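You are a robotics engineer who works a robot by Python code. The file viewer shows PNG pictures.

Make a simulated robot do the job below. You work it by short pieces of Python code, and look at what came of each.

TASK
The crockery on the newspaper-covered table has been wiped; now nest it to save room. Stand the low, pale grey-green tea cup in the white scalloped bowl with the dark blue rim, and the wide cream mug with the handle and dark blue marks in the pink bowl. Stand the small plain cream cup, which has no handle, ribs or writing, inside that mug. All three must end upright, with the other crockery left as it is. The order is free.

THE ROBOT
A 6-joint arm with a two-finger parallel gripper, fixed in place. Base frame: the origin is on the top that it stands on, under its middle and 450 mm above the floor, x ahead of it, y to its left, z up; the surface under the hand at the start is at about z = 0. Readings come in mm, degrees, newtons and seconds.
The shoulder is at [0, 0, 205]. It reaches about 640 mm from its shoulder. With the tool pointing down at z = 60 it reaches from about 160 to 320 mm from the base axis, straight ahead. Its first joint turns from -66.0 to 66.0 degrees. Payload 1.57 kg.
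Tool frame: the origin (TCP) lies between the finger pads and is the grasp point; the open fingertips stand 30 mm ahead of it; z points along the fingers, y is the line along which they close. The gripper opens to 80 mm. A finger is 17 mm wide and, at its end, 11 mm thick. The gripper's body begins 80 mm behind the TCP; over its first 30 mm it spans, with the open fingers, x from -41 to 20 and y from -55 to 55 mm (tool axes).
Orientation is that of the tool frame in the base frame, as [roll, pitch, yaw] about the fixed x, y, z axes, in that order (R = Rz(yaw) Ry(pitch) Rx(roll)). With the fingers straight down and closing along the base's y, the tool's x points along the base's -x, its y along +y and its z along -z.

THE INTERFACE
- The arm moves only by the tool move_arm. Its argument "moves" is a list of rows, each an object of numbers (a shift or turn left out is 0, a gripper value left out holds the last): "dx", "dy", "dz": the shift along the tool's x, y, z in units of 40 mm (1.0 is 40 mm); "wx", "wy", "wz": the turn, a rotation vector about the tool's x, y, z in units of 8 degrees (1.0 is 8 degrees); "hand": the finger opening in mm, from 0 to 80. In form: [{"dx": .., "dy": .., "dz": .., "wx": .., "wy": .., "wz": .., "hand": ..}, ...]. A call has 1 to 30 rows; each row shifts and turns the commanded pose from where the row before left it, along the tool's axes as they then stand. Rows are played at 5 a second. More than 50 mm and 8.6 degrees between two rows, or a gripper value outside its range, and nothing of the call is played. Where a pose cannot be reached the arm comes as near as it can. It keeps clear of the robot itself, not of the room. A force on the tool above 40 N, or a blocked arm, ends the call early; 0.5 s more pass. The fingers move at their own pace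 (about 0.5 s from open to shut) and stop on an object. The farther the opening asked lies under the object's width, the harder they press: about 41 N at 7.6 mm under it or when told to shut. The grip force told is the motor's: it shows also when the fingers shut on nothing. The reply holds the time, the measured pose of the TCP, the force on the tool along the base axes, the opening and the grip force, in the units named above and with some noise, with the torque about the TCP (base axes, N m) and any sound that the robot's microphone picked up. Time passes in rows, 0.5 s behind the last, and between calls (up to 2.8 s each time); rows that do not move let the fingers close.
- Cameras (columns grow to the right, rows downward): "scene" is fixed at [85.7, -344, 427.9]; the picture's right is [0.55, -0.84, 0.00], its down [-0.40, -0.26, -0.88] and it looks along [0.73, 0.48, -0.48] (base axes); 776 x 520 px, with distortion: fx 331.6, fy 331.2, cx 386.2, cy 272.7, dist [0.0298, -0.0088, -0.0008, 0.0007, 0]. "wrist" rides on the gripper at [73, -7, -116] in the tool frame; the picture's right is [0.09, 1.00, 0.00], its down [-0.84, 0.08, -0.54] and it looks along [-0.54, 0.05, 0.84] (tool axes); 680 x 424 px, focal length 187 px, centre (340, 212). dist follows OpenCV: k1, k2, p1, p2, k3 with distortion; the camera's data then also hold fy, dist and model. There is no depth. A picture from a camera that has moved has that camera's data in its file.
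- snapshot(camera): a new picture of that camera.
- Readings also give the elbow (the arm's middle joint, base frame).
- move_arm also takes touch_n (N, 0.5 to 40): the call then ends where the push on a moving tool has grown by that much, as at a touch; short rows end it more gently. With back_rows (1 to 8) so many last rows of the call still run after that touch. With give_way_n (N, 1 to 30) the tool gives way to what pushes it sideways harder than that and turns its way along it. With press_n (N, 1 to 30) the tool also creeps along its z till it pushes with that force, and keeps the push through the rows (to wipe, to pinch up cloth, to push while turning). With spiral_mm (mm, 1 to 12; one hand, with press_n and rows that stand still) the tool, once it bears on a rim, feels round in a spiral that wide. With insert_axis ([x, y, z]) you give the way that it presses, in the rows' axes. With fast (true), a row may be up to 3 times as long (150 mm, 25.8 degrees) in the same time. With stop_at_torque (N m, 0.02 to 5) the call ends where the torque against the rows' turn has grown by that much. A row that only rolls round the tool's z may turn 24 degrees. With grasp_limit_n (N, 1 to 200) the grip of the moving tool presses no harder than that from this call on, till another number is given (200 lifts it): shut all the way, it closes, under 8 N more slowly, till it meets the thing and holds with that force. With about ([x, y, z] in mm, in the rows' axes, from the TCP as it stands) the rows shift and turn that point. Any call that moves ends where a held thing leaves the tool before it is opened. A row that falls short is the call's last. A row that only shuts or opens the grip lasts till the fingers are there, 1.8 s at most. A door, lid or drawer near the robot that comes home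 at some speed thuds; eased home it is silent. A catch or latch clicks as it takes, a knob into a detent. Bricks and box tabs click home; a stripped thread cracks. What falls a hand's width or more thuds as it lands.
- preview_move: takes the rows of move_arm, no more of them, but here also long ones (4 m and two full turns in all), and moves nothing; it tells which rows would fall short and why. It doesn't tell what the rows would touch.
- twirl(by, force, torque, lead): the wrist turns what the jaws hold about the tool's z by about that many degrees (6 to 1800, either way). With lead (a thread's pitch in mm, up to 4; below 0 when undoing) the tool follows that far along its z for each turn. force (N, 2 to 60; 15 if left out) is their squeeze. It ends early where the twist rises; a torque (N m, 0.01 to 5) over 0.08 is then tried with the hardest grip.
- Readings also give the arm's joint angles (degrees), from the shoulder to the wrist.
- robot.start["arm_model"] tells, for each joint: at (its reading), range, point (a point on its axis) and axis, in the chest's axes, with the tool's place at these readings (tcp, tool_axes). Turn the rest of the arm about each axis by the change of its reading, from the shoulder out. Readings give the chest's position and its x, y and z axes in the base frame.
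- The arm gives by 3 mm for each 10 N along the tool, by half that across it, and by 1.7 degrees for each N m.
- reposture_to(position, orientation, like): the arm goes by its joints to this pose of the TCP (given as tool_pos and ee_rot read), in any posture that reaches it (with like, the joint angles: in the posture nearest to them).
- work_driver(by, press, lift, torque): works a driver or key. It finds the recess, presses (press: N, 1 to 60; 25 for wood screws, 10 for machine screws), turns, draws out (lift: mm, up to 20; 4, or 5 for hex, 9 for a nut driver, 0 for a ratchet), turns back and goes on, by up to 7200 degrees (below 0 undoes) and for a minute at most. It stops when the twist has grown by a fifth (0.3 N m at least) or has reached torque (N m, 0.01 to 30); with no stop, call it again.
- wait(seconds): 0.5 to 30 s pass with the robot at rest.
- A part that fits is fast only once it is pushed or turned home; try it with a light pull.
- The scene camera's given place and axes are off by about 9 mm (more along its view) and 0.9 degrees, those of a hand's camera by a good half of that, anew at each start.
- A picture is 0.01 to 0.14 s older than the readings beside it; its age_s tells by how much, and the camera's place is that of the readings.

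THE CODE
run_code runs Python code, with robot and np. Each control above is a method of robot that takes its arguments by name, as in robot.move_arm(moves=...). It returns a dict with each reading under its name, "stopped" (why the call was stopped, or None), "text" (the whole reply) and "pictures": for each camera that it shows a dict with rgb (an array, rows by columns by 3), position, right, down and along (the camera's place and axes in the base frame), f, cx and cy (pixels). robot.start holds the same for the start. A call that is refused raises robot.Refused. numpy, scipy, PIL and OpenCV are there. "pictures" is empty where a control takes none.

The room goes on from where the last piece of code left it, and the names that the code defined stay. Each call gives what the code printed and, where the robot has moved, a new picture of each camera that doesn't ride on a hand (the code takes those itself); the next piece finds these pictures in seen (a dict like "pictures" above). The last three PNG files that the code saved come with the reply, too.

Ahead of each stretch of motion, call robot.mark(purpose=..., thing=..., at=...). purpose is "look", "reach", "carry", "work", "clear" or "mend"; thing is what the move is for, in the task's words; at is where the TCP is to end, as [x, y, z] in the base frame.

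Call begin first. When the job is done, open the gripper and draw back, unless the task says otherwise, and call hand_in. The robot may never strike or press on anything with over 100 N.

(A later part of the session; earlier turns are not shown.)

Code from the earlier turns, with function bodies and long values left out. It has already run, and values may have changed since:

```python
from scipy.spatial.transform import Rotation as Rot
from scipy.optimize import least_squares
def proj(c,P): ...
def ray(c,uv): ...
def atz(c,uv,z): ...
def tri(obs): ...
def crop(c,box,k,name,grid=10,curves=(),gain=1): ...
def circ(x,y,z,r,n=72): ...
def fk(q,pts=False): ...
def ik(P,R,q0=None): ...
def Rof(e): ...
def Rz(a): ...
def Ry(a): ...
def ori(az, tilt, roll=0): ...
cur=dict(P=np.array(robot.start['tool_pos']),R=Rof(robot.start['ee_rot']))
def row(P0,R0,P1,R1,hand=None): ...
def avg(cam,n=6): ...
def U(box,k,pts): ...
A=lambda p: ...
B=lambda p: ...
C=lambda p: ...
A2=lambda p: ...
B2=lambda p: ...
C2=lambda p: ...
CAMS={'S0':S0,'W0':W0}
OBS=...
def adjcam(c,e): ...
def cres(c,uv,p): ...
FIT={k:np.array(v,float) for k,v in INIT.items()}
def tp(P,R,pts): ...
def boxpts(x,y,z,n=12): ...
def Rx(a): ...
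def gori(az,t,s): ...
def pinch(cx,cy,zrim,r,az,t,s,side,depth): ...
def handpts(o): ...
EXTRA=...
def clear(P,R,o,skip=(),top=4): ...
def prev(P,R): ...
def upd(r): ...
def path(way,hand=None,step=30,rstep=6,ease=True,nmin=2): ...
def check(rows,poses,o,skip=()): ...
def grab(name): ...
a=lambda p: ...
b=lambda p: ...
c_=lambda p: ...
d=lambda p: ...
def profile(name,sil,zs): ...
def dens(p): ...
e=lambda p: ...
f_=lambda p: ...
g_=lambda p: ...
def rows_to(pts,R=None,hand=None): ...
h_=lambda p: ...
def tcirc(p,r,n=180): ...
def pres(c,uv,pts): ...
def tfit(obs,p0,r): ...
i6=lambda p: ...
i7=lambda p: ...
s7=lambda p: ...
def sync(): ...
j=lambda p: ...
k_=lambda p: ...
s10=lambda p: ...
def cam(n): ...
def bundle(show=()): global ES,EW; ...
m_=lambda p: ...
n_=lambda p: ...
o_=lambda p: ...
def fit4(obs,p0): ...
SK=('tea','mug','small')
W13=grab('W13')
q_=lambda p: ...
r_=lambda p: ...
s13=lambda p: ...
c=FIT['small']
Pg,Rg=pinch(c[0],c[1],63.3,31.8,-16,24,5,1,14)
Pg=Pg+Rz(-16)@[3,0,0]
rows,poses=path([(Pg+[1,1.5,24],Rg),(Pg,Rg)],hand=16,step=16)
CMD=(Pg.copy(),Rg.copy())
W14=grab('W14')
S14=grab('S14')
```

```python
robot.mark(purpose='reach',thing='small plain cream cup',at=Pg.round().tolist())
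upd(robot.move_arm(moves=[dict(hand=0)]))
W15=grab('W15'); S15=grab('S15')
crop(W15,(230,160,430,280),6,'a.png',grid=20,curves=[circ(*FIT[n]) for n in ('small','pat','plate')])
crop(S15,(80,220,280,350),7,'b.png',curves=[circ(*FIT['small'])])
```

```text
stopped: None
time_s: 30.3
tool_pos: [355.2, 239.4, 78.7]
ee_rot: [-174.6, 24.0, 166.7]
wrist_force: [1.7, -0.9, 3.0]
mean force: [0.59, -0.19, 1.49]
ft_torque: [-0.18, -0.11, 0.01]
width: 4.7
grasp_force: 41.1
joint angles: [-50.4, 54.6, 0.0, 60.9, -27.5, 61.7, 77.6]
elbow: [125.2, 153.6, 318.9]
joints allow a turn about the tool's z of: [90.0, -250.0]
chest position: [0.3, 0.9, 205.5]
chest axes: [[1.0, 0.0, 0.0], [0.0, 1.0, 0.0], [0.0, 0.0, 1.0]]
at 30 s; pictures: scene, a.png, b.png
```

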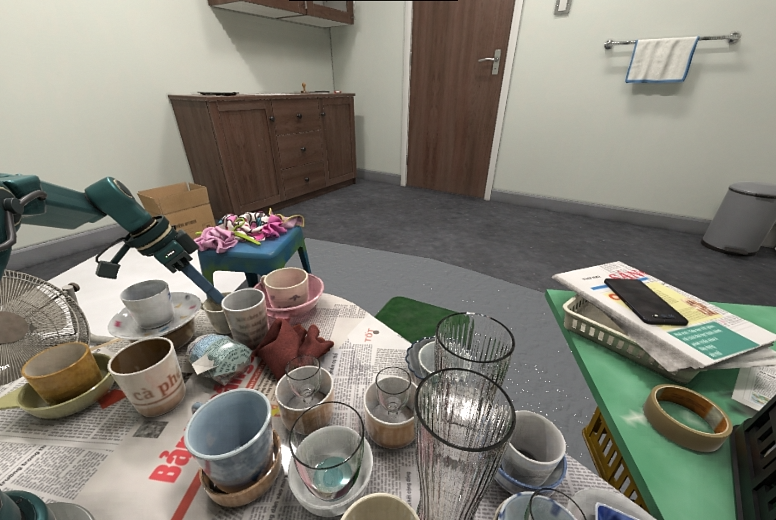

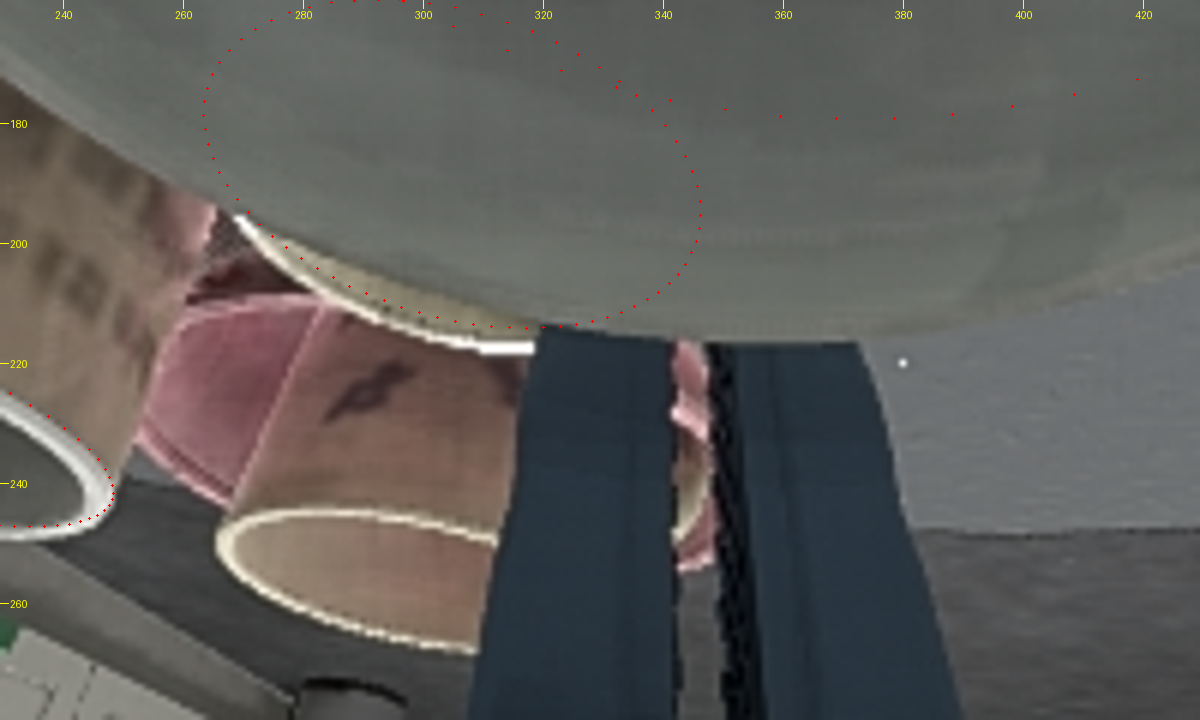

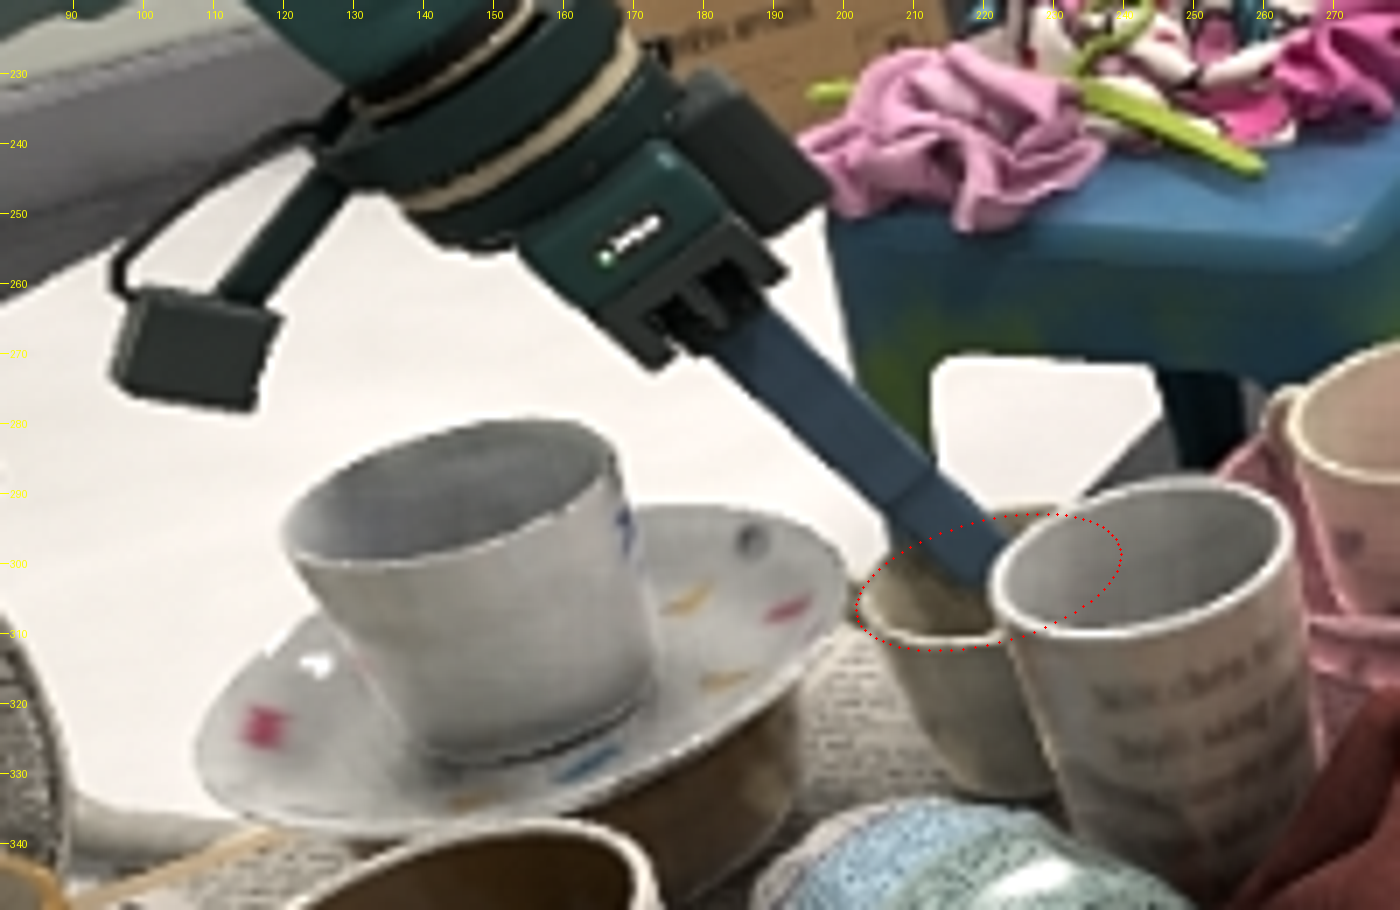

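```python
sync(); P0,R0=cur['P'].copy(),cur['R'].copy()
c0=np.array([354.0,206.0,63.5]); held=R0.T@(c0-(P0+[0,0,1]))
def viacup(cc,dz_az): 
    R=Rz(dz_az)@R0; return (np.array(cc,float)-R@held,R)
k=FIT['mug2']; n=Rz(32)@[0,-5,0]
Pa,R1=viacup([k[0]+n[0],k[1]+n[1],151],48)
r1=rows_to([P0+[4,0,3],P0+[8,0.5,11]])
cur['P']=P0+[8,0.5,11]
way=[viacup([365,208,105],2),viacup([373,209,138],8),viacup([400,204,155],20),viacup([442,181,155],37),(Pa,R1)]
r2,poses=path(way,step=21,rstep=5.5)
cur['P']=P0
check(r1+r2,poses,5,SK)
for p,r in poses:
    cc=p+r@held; print(cc.round(),ik(p,r)[0].round(),'gap pat',round(np.hypot(*(cc[:2]-FIT['pat'][:2]))-69),'mug',round(np.hypot(*(cc[:2]-k[:2]))-78))
```

```text
15 rows; every row is in reach
least clearance [(28, 'fing', 'plate', 0), (34, 'fing', 'plate', 1), (42, 'fing', 'plate', 2)]
[363. 207.  82.] [-50.  56.   0.  53. -26.  67.  73.] gap pat 9 mug 40
[364. 208.  94.] [-50.  55.   0.  50. -25.  70.  71.] gap pat 10 mug 40
[366. 208. 110.] [-50.  54.   0.  47. -25.  73.  68.] gap pat 11 mug 38
[370. 209. 130.] [-49.  54.   0.  43. -24.  76.  62.] gap pat 12 mug 34
[378. 209. 144.] [-48.  53.   0.  40. -23.  77.  56.] gap pat 14 mug 28
[391. 206. 153.] [-46.  53.   0.  37. -21.  77.  47.] gap pat 17 mug 14
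[406. 202. 155.] [-44.  52.   0.  37. -19.  75.  39.] gap pat 21 mug 0
[420. 195. 155.] [-41.  51.   0.  39. -16.  71.  30.] gap pat 25 mug -15
[433. 187. 155.] [-38.  51.   0.  39. -13.  70.  22.] gap pat 30 mug -31
[446. 178. 155.] [-35.  52.   0.  36. -10.  69.  13.] gap pat 36 mug -46
[457. 169. 154.] [-32.  53.   0.  33.  -7.  70.   5.] gap pat 43 mug -61
[467. 161. 152.] [-29.  56.   0.  28.  -5.  72.  -1.] gap pat 49 mug -73
[474. 155. 151.] [-28.  58.   0.  23.  -3.  75.  -5.] gap pat 54 mug -73
at 30 s; pictures: scene
```

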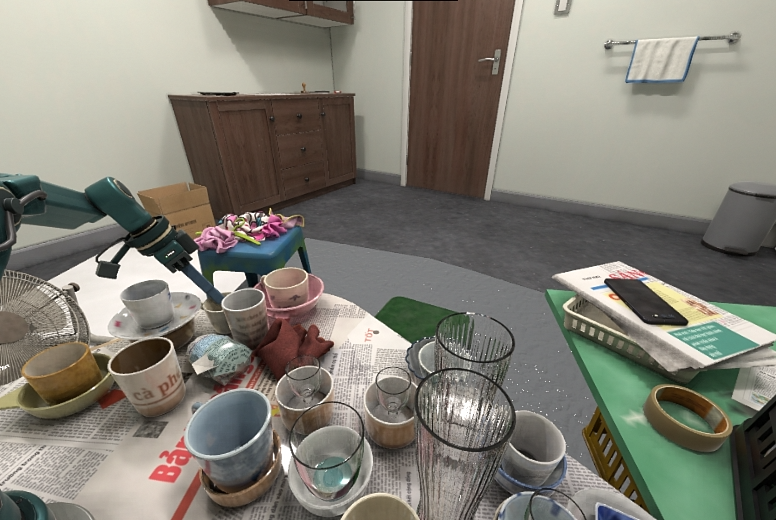

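```python
robot.mark(purpose='carry',thing='small plain cream cup',at=Pa.round().tolist())
upd(robot.move_arm(moves=r1+r2)); print(Pa); CMD=(Pa.copy(),R1.copy())
W16=grab('W16'); S16=grab('S16')
hc=cur['P']+cur['R']@held
crop(W16,(230,60,430,250),6,'a.png',grid=20,curves=[circ(*FIT['mug2']),circ(*hc,32.5)])
crop(S16,(220,200,340,320),9,'b.png',curves=[circ(*FIT['mug2']),circ(*hc,32.5)])
```

```text
stopped: None
time_s: 33.9
tool_pos: [448.4, 176.1, 167.0]
ee_rot: [-174.7, 24.0, -145.8]
wrist_force: [-0.4, 0.3, -1.4]
ft_torque: [0.04, 0.02, 0.0]
width: 4.5
grasp_force: 41.1
joint angles: [-27.4, 58.1, 0.0, 22.4, -2.6, 75.1, -5.5]
elbow: [184.6, 94.3, 304.4]
joints allow a turn about the tool's z of: [170.0, -160.0]
chest position: [0.3, 0.9, 205.5]
chest axes: [[1.0, 0.0, 0.0], [0.0, 1.0, 0.0], [0.0, 0.0, 1.0]]
[449.44902626 178.49136877 165.15534847]
at 34 s; pictures: scene, a.png, b.png
```

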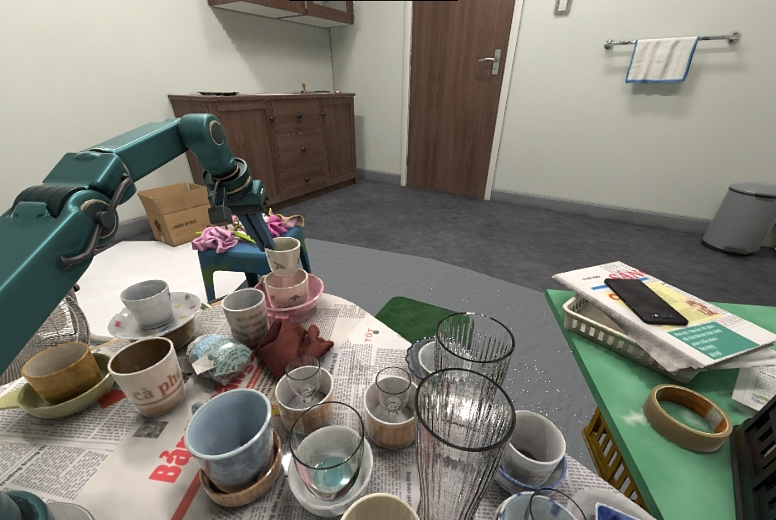

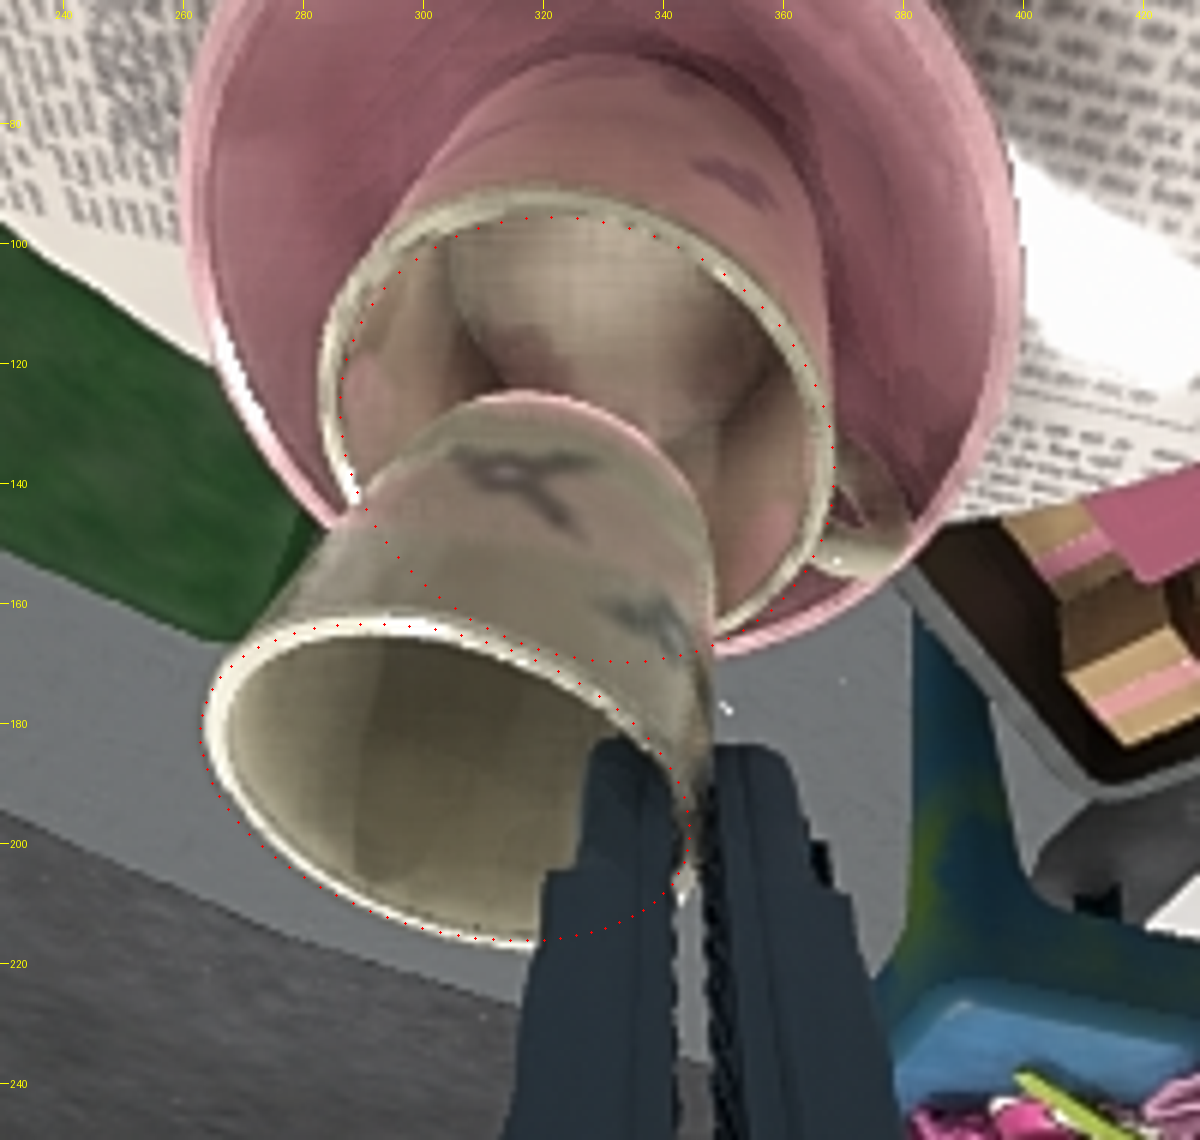

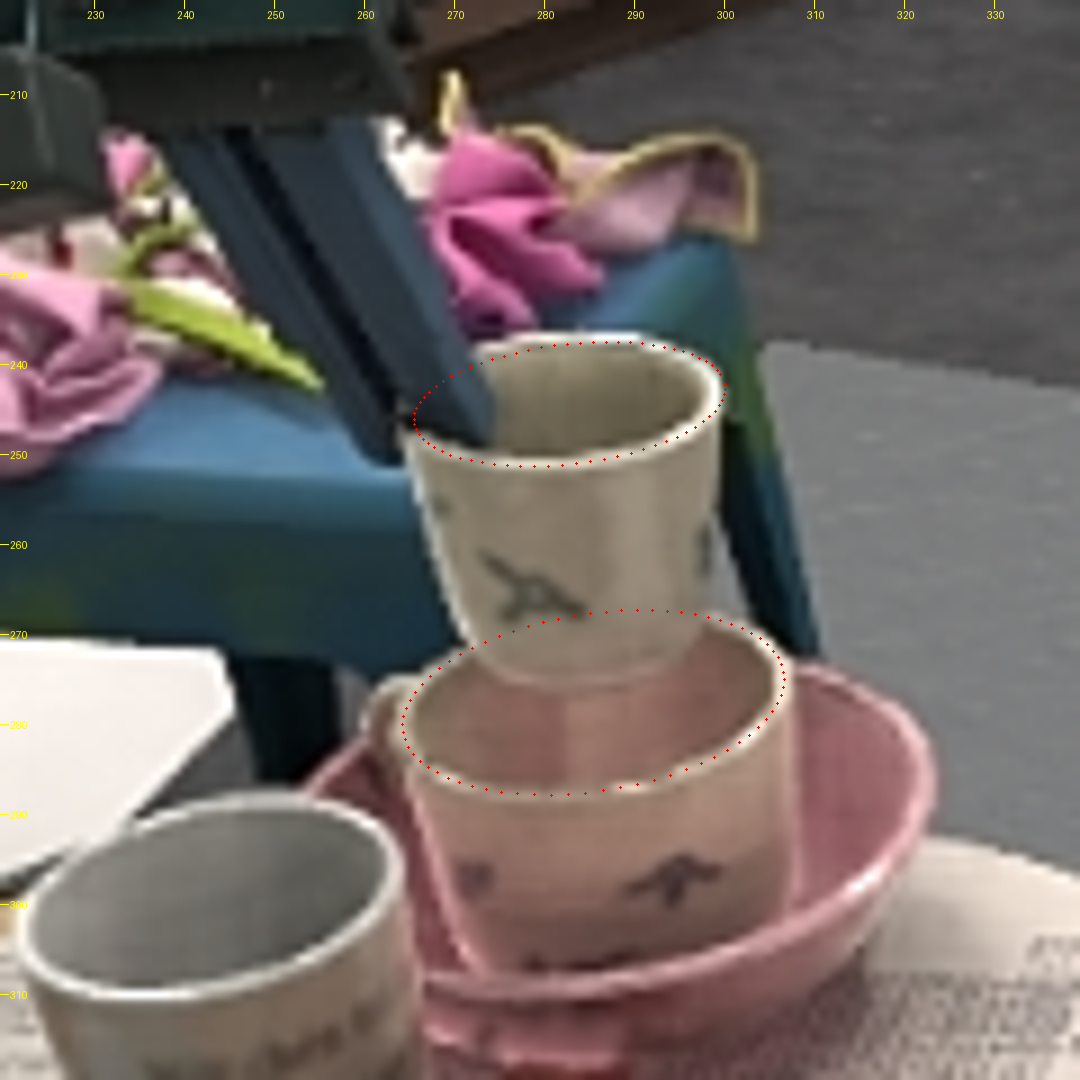

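```python
crop(cam('W0'),(135,55,285,165),9,'a.png',gain=1.3)
crop(S16,(0,250,776,520),2,'b.png',grid=0)
z=fit4([('W0',A2([(343,235),(365,165),(440,137),(520,165),(590,240),(620,330),(600,405),(540,428),(450,400),(375,325)])),('S0',B2([(290,897),(340,835),(400,803),(450,795),(510,810),(560,850),(595,895)]))],(180,-240,110,36))
```

```text
[ 189.9 -268.8  107.7   35.5] 0.28
at 34 s; pictures: a.png, b.png
```

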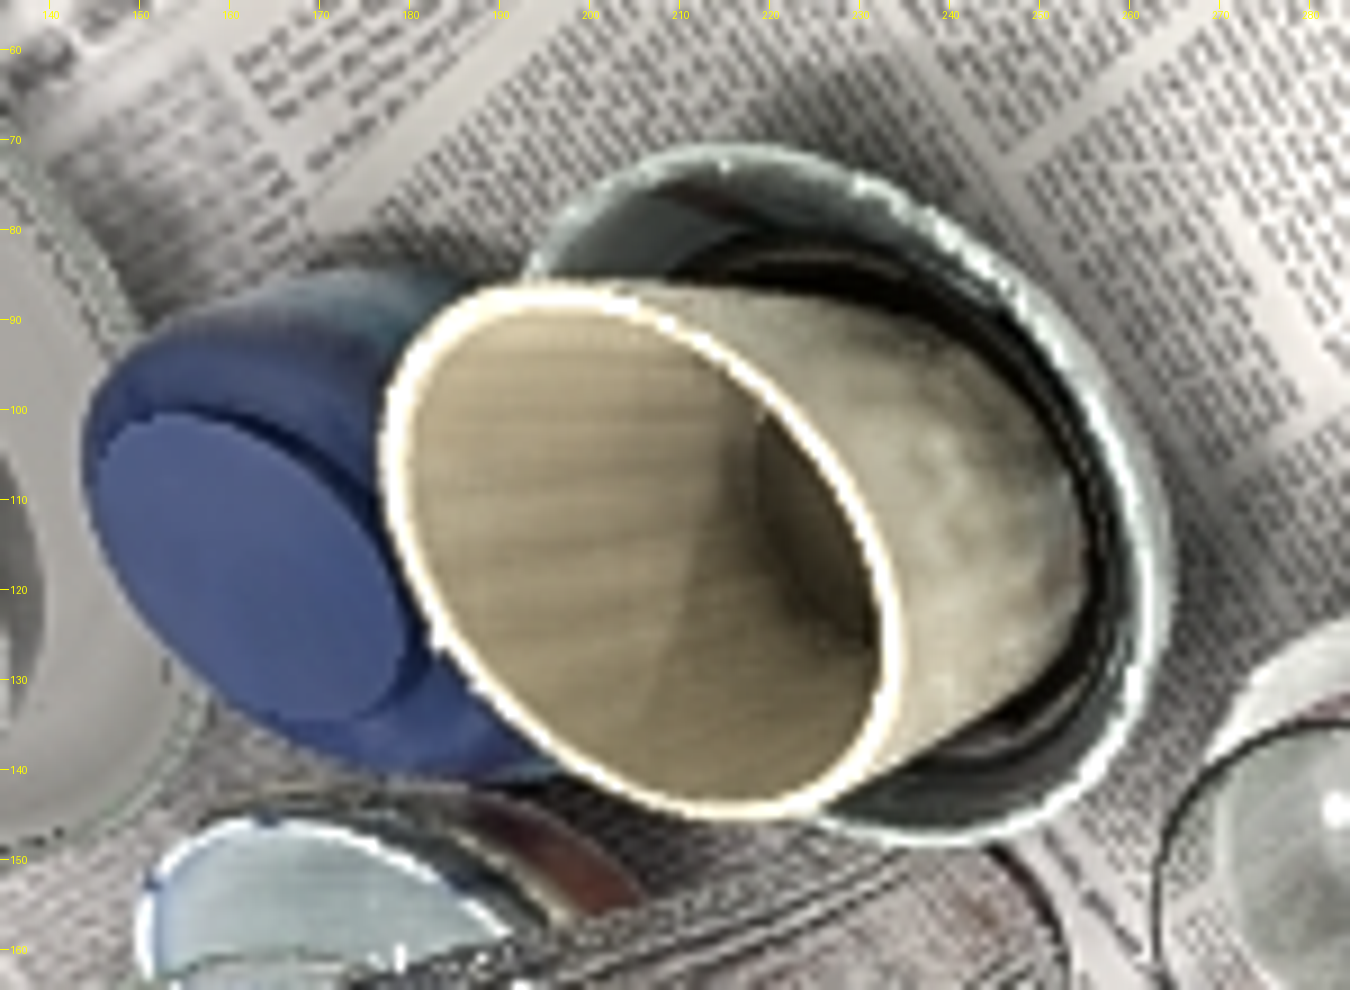

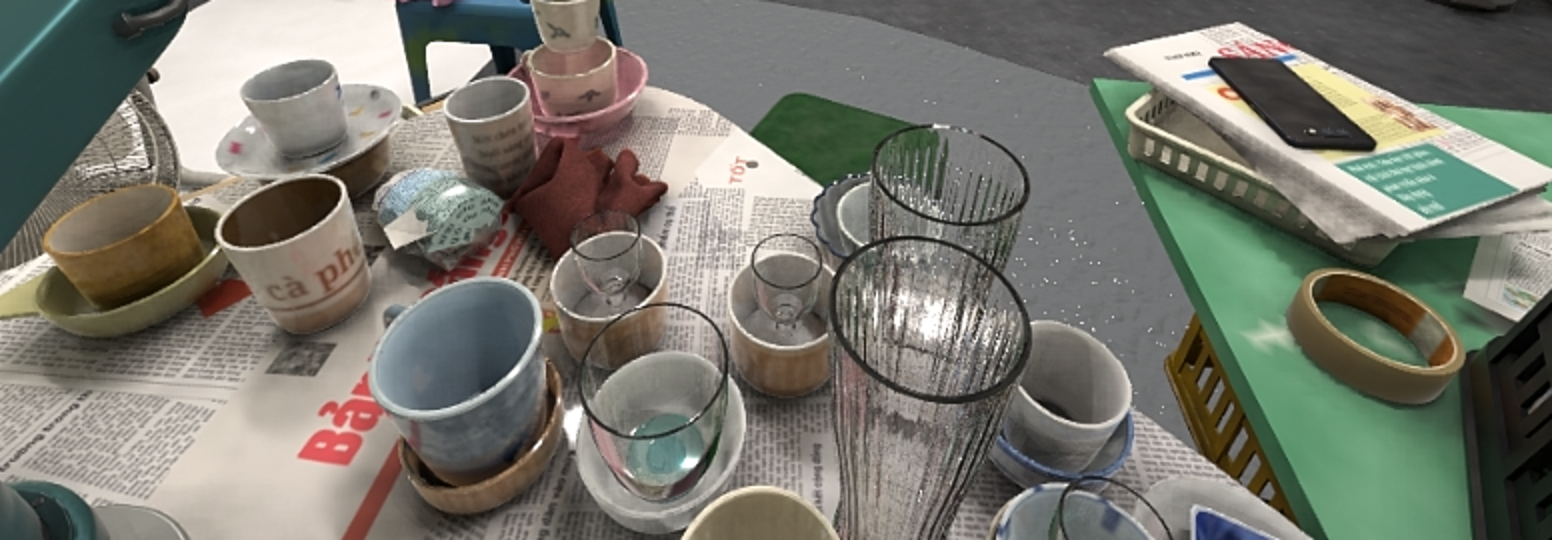

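```python
t_=lambda p:U((230,60),6,p); u_=lambda p:U((220,200),9,p)
mugW=t_([(328,380),(345,310),(400,245),(470,208),(545,198),(630,213),(710,260),(775,325),(818,400),(825,480),(805,555),(765,600),(725,625),(333,440),(352,490)])
cupW=t_([(215,730),(230,680),(280,642),(360,626),(440,630),(520,655),(590,695),(640,732),(235,795),(290,860),(370,912),(450,937),(520,944),(686,880)])
cupS=u_([(500,348),(560,338),(640,340),(700,362),(718,392),(690,430),(620,455),(540,465),(470,460),(420,440)])
sil=t_(dens([(245,636),(290,575),(335,520),(390,462),(440,420),(490,396),(540,392),(600,408),(660,450),(695,505),(712,570),(713,640)]))[::6]
cW=cam('W16')
# mug in this camera's frame
for zf in (None,76.8):
    s=least_squares(lambda p:cres(cW,mugW,[p[0],p[1],p[2] if zf is None else zf,42.4]),FIT['mug2'][:3].copy()); print('mug',zf,s.x.round(1),np.sqrt(np.mean(s.fun**2)).round(2))
s=least_squares(lambda p:cres(cW,mugW,[p[0],p[1],76.8,p[2]]),[470,158,42]); print('mug r free',s.x.round(1),np.sqrt(np.mean(s.fun**2)).round(2))
pc=tfit([('W16',cupW)],hc,32.5)
pc2=tfit([('W16',cupW),('S16',cupS)],hc,32.5)
print('TCP',cur['P'],'pred',hc.round(1))
def cupmodel(p,r0=32.5):
    R=Rot.from_rotvec(np.radians([p[3],p[4],0])).as_matrix(); pr=[(0,33.7),(-6,33.2),(-12,32.6),(-18,32),(-24,31.3),(-30,30.7),(-36,30),(-42,29.1),(-48,27.5),(-54,25.4),(-60,21.6)]
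    return np.concatenate([circ(0,0,z,r+r0-32.5,48)@R.T+p[:3] for z,r in pr])
from scipy.spatial import ConvexHull
def hull(c,P): uv=proj(c,P); h=uv[ConvexHull(uv).vertices]; return dens(np.r_[h,h[:1]])[::3]
crop(cW,(230,60,430,250),6,'a.png',grid=20,curves=[hull(cW,cupmodel(pc)),tcirc(pc,32.5,72)])
crop(S16,(220,200,340,320),9,'b.png',curves=[hull(S16,cupmodel(pc2))])
```

```text
mug None [470.3 156.5  76.6] 0.35
mug 76.8 [470.2 156.4  76.8] 0.35
mug r free [470.2 156.4  42.4] 0.35
centre [473.1 153.8 152.2] tilt xy [2.5 0.5] rms 0.24
centre [472.1 153.6 153.1] tilt xy [2.3 0.8] rms 0.27
TCP [448.4 176.1 167. ] pred [472.5 152.5 152.8]
at 34 s; pictures: a.png, b.png
```

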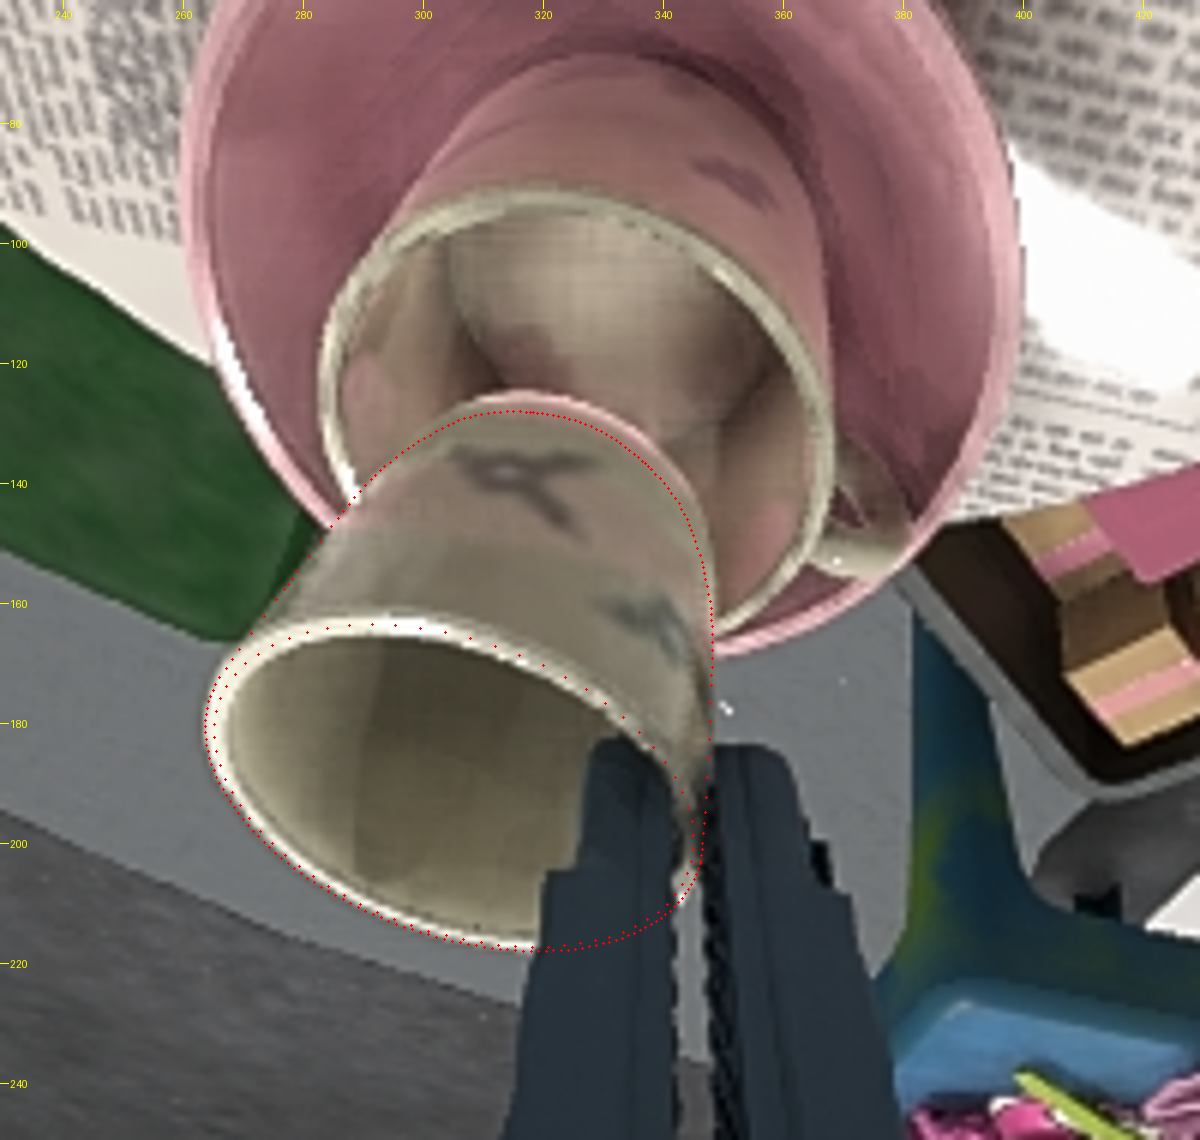

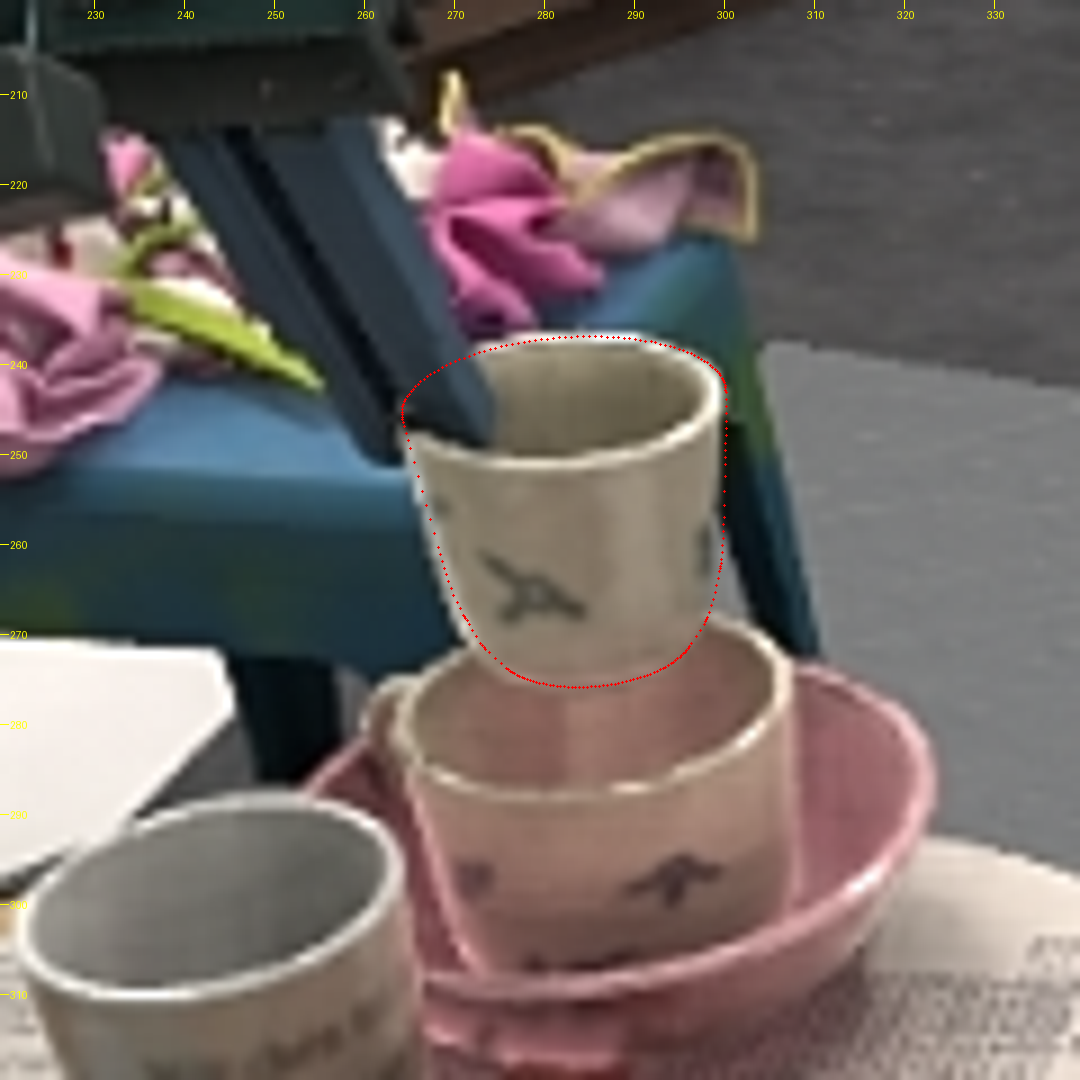

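```python
from scipy.optimize import minimize
Pm,Rm=CAMS['W16']['tcp']
def gaps(Pm,Rm,pc,mc,d,o=4.5):
    cu=cupmodel(pc)+d; fi=tp(Pm,Rm,boxpts((-8.5,8.5),(o/2,o/2+11),(4,30),30))+d
    out=[]
    for p in (cu,fi):
        p=p[p[:,2]<mc[2]+1.5]
        out.append((40.8-0.087*(mc[2]-p[:,2]).clip(0)-np.hypot(*(p[:,:2]-mc[:2]).T)).min() if len(p) else 99)
    return out
mc=np.array([470.2,156.4,76.8])
for zr in (79,77,75):
    dz=zr-pc[2]
    s=minimize(lambda v:-min(gaps(Pm,Rm,pc,mc,np.r_[v,dz])),[0,-1],method='Nelder-Mead',options=dict(initial_simplex=[[0,-1],[2,-1],[0,-3]]))
    print(zr,s.x.round(1),np.round(gaps(Pm,Rm,pc,mc,np.r_[s.x,dz]),1),'TCP z',round(Pm[2]+dz,1))
print(tp(Pm,Rm,boxpts((-8.5,8.5),(2.2,13.2),(4,30),30))[:,2].min()-pc[2], tp(Pm,Rm,boxpts((-8.5,8.5),(2.2,17.2),(3,4),3))[:,2].min()-pc[2])
```

```text
79 [ 0.8 -2.1] [1.1 1.1] TCP z 93.8
77 [ 1.1 -2. ] [0.9 0.9] TCP z 91.8
75 [ 1.6 -1.7] [0.6 0.6] TCP z 89.8
-17.098120264796165 6.2149749651934485
at 34 s; pictures: none, as the robot has not moved
```

```python
sync(); xy=CMD[0][:2]+[1,-2]; z0=CMD[0][2]
robot.mark(purpose='carry',thing='small plain cream cup',at=[round(xy[0]),round(xy[1]),91])
r=robot.move_arm(moves=rows_to([(*xy,z0-7),(*xy,z0-20),(*xy,z0-34),(*xy,z0-46),(*xy,z0-53)])); upd(r)
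CMD=(np.array([*xy,z0-53]),CMD[1])
W17=grab('W17'); S17=grab('S17')
Pm2,Rm2=CAMS['W17']['tcp']; c17=Pm2+Rm2@(Rm.T@(pc[:3]-Pm))
crop(W17,(230,90,410,240),7,'a.png',grid=20,curves=[circ(*FIT['mug2']),tcirc(np.r_[c17,pc[3:]],32.5,72)])
crop(S17,(220,220,340,320),9,'b.png')
```

```text
stopped: None
time_s: 35.3
tool_pos: [450.2, 175.7, 113.2]
ee_rot: [-174.7, 24.0, -145.8]
wrist_force: [0.4, 0.2, -0.8]
ft_torque: [0.0, 0.02, 0.02]
width: 4.5
grasp_force: 40.8
joint angles: [-27.1, 54.3, 0.0, 46.3, -3.0, 55.0, -4.6]
elbow: [174.2, 90.7, 315.9]
joints allow a turn about the tool's z of: [170.0, -160.0]
chest position: [0.3, 0.9, 205.5]
chest axes: [[1.0, 0.0, 0.0], [0.0, 1.0, 0.0], [0.0, 0.0, 1.0]]
at 35 s; pictures: scene, a.png, b.png
```

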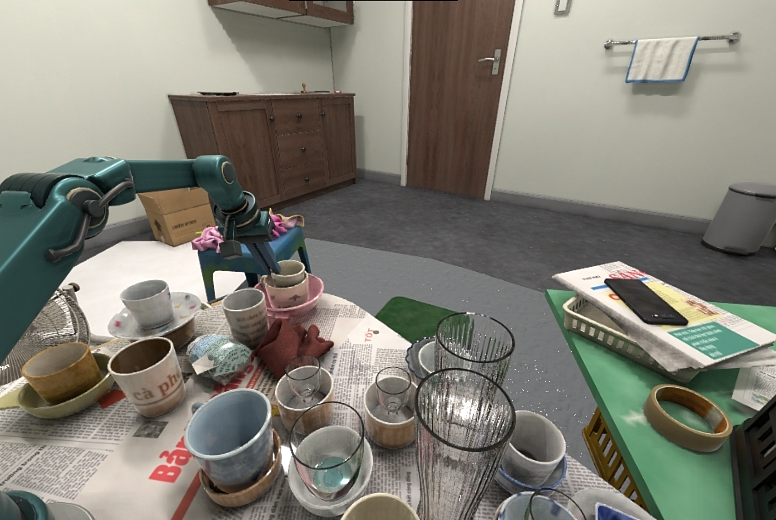

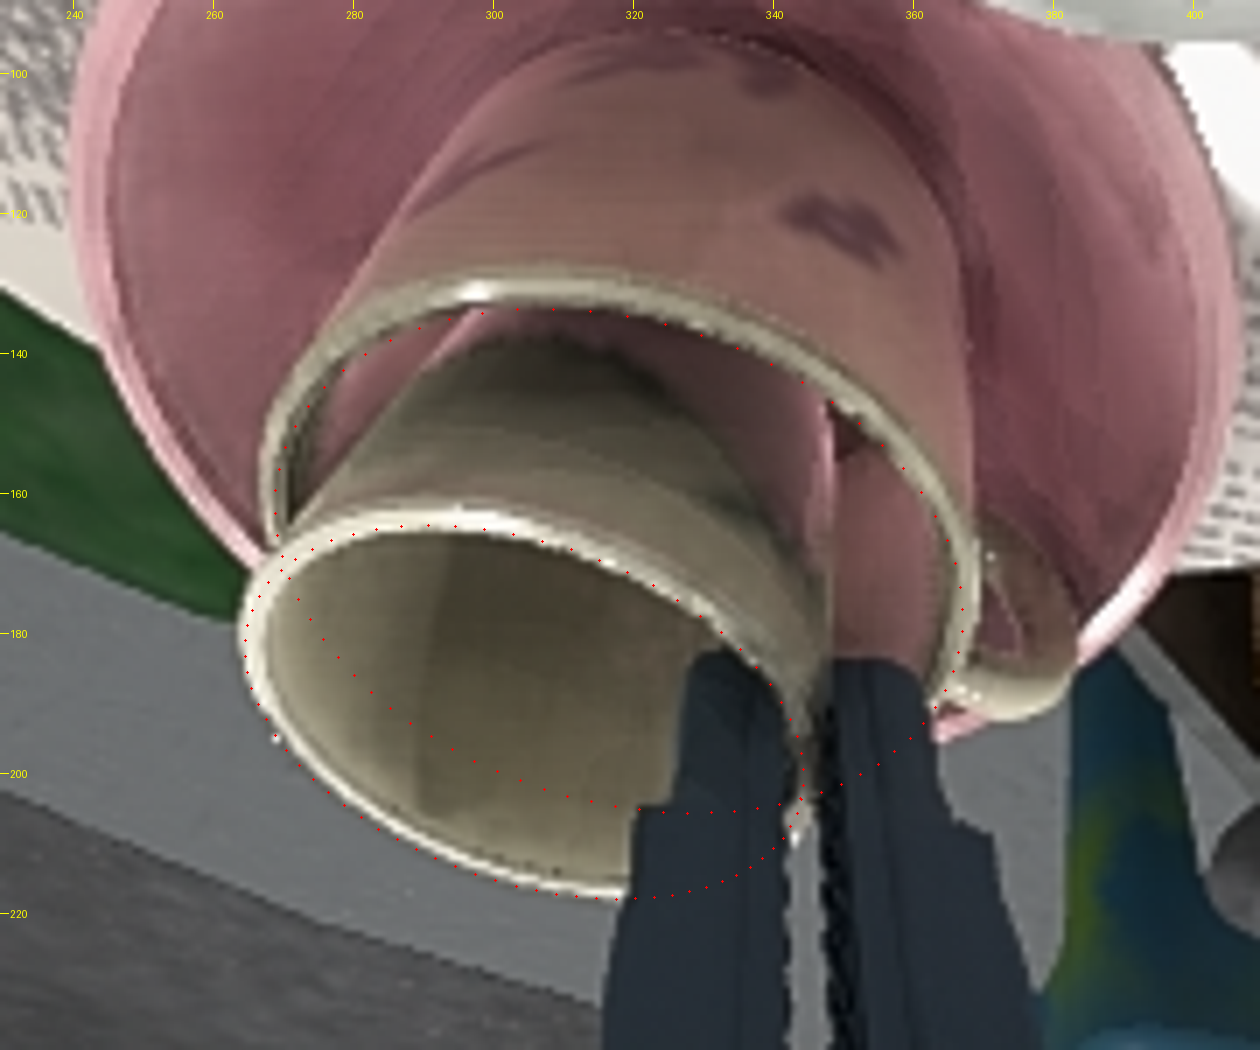

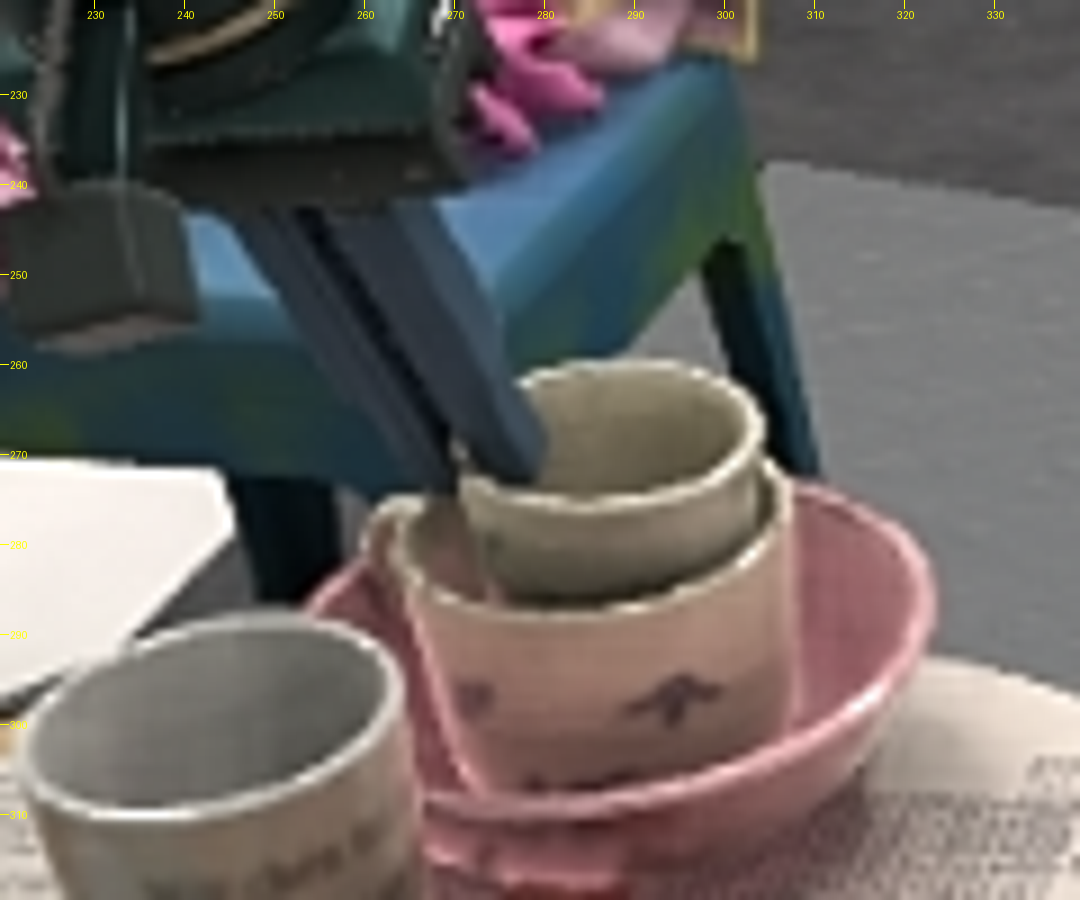

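```python
v_=lambda p:U((230,90),7,p)
cW=cam('W17')
mugW=v_([(272,520),(272,460),(300,390),(360,332),(440,297),(540,286),(640,297),(740,332),(830,388),(905,460),(955,540),(967,600),(955,670)])
cupW=v_([(252,640),(270,580),(320,540),(400,520),(480,521),(560,540),(650,580),(720,628),(275,715),(330,785),(420,850),(520,884),(610,894),(797,830)])
s=least_squares(lambda p:cres(cW,mugW,[*p,42.4]),FIT['mug2'][:3].copy()); mc=s.x; print('mug',mc.round(1),np.sqrt(np.mean(s.fun**2)).round(2))
pc=tfit([('W17',cupW)],c17,32.5); print(c17)
for zr in (2,0,-2):
    dz=mc[2]+zr-pc[2]
    s=minimize(lambda v:-min(gaps(Pm2,Rm2,pc,mc,np.r_[v,dz])),[0,-1],method='Nelder-Mead',options=dict(initial_simplex=[[0,-1],[2,-1],[0,-3]]))
    print(zr,s.x.round(1),np.round(gaps(Pm2,Rm2,pc,mc,np.r_[s.x,dz]),1),'no shift',np.round(gaps(Pm2,Rm2,pc,mc,np.r_[0,0,dz]),1),'dz',round(dz,1))
```

```text
mug [469.1 157.7  77. ] 0.39
centre [473.9 153.5  98.6] tilt xy [3.7 1.2] rms 0.29
[474.88880036 153.39620769  98.4377871 ]
2 [-1.9 -0.8] [1.4 1.4] no shift [0.8 1.1] dz -19.6
0 [-1.7 -0.7] [1.2 1.2] no shift [0.7 1. ] dz -21.6
-2 [-1.1 -0.4] [1. 1.] no shift [0.5 0.8] dz -23.6
at 35 s; pictures: none, as the robot has not moved
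```

```python
sync(); xy=CMD[0][:2]+[-1.2,-0.5]; z0=CMD[0][2]
robot.mark(purpose='carry',thing='small plain cream cup',at=[round(xy[0]),round(xy[1]),91])
r=robot.move_arm(moves=rows_to([(*xy,z0-d_) for d_ in (2.5,5.5,9,12.5,15.5,18,19.5,21,22.5,24,25.5,27,28.5)]),touch_n=2.5); upd(r)
W18=grab('W18'); S18=grab('S18')
crop(W18,(230,90,410,240),7,'a.png',grid=20)
crop(S18,(220,220,340,320),9,'b.png')
```

```text
stopped: stopped in row 9: the force on the tool changed by as much as was asked; the commanded pose now lies on the row's line, as far along as the tool got
time_s: 37.5
tool_pos: [449.1, 174.5, 94.0]
ee_rot: [-174.7, 23.9, -145.9]
wrist_force: [0.4, 0.3, 0.3]
ft_torque: [-0.03, -0.03, 0.0]
width: 4.5
grasp_force: 41.2
joint angles: [-27.1, 53.9, 0.0, 52.6, -3.4, 49.1, -4.2]
elbow: [175.0, 91.0, 320.2]
joints allow a turn about the tool's z of: [170.0, -160.0]
chest position: [0.3, 0.9, 205.5]
chest axes: [[1.0, 0.0, 0.0], [0.0, 1.0, 0.0], [0.0, 0.0, 1.0]]
stopped in row 9: the force on the tool changed by as much as was asked; the commanded pose now lies on the row's line, as far along as the tool got
at 38 s; pictures: scene, a.png, b.png
```

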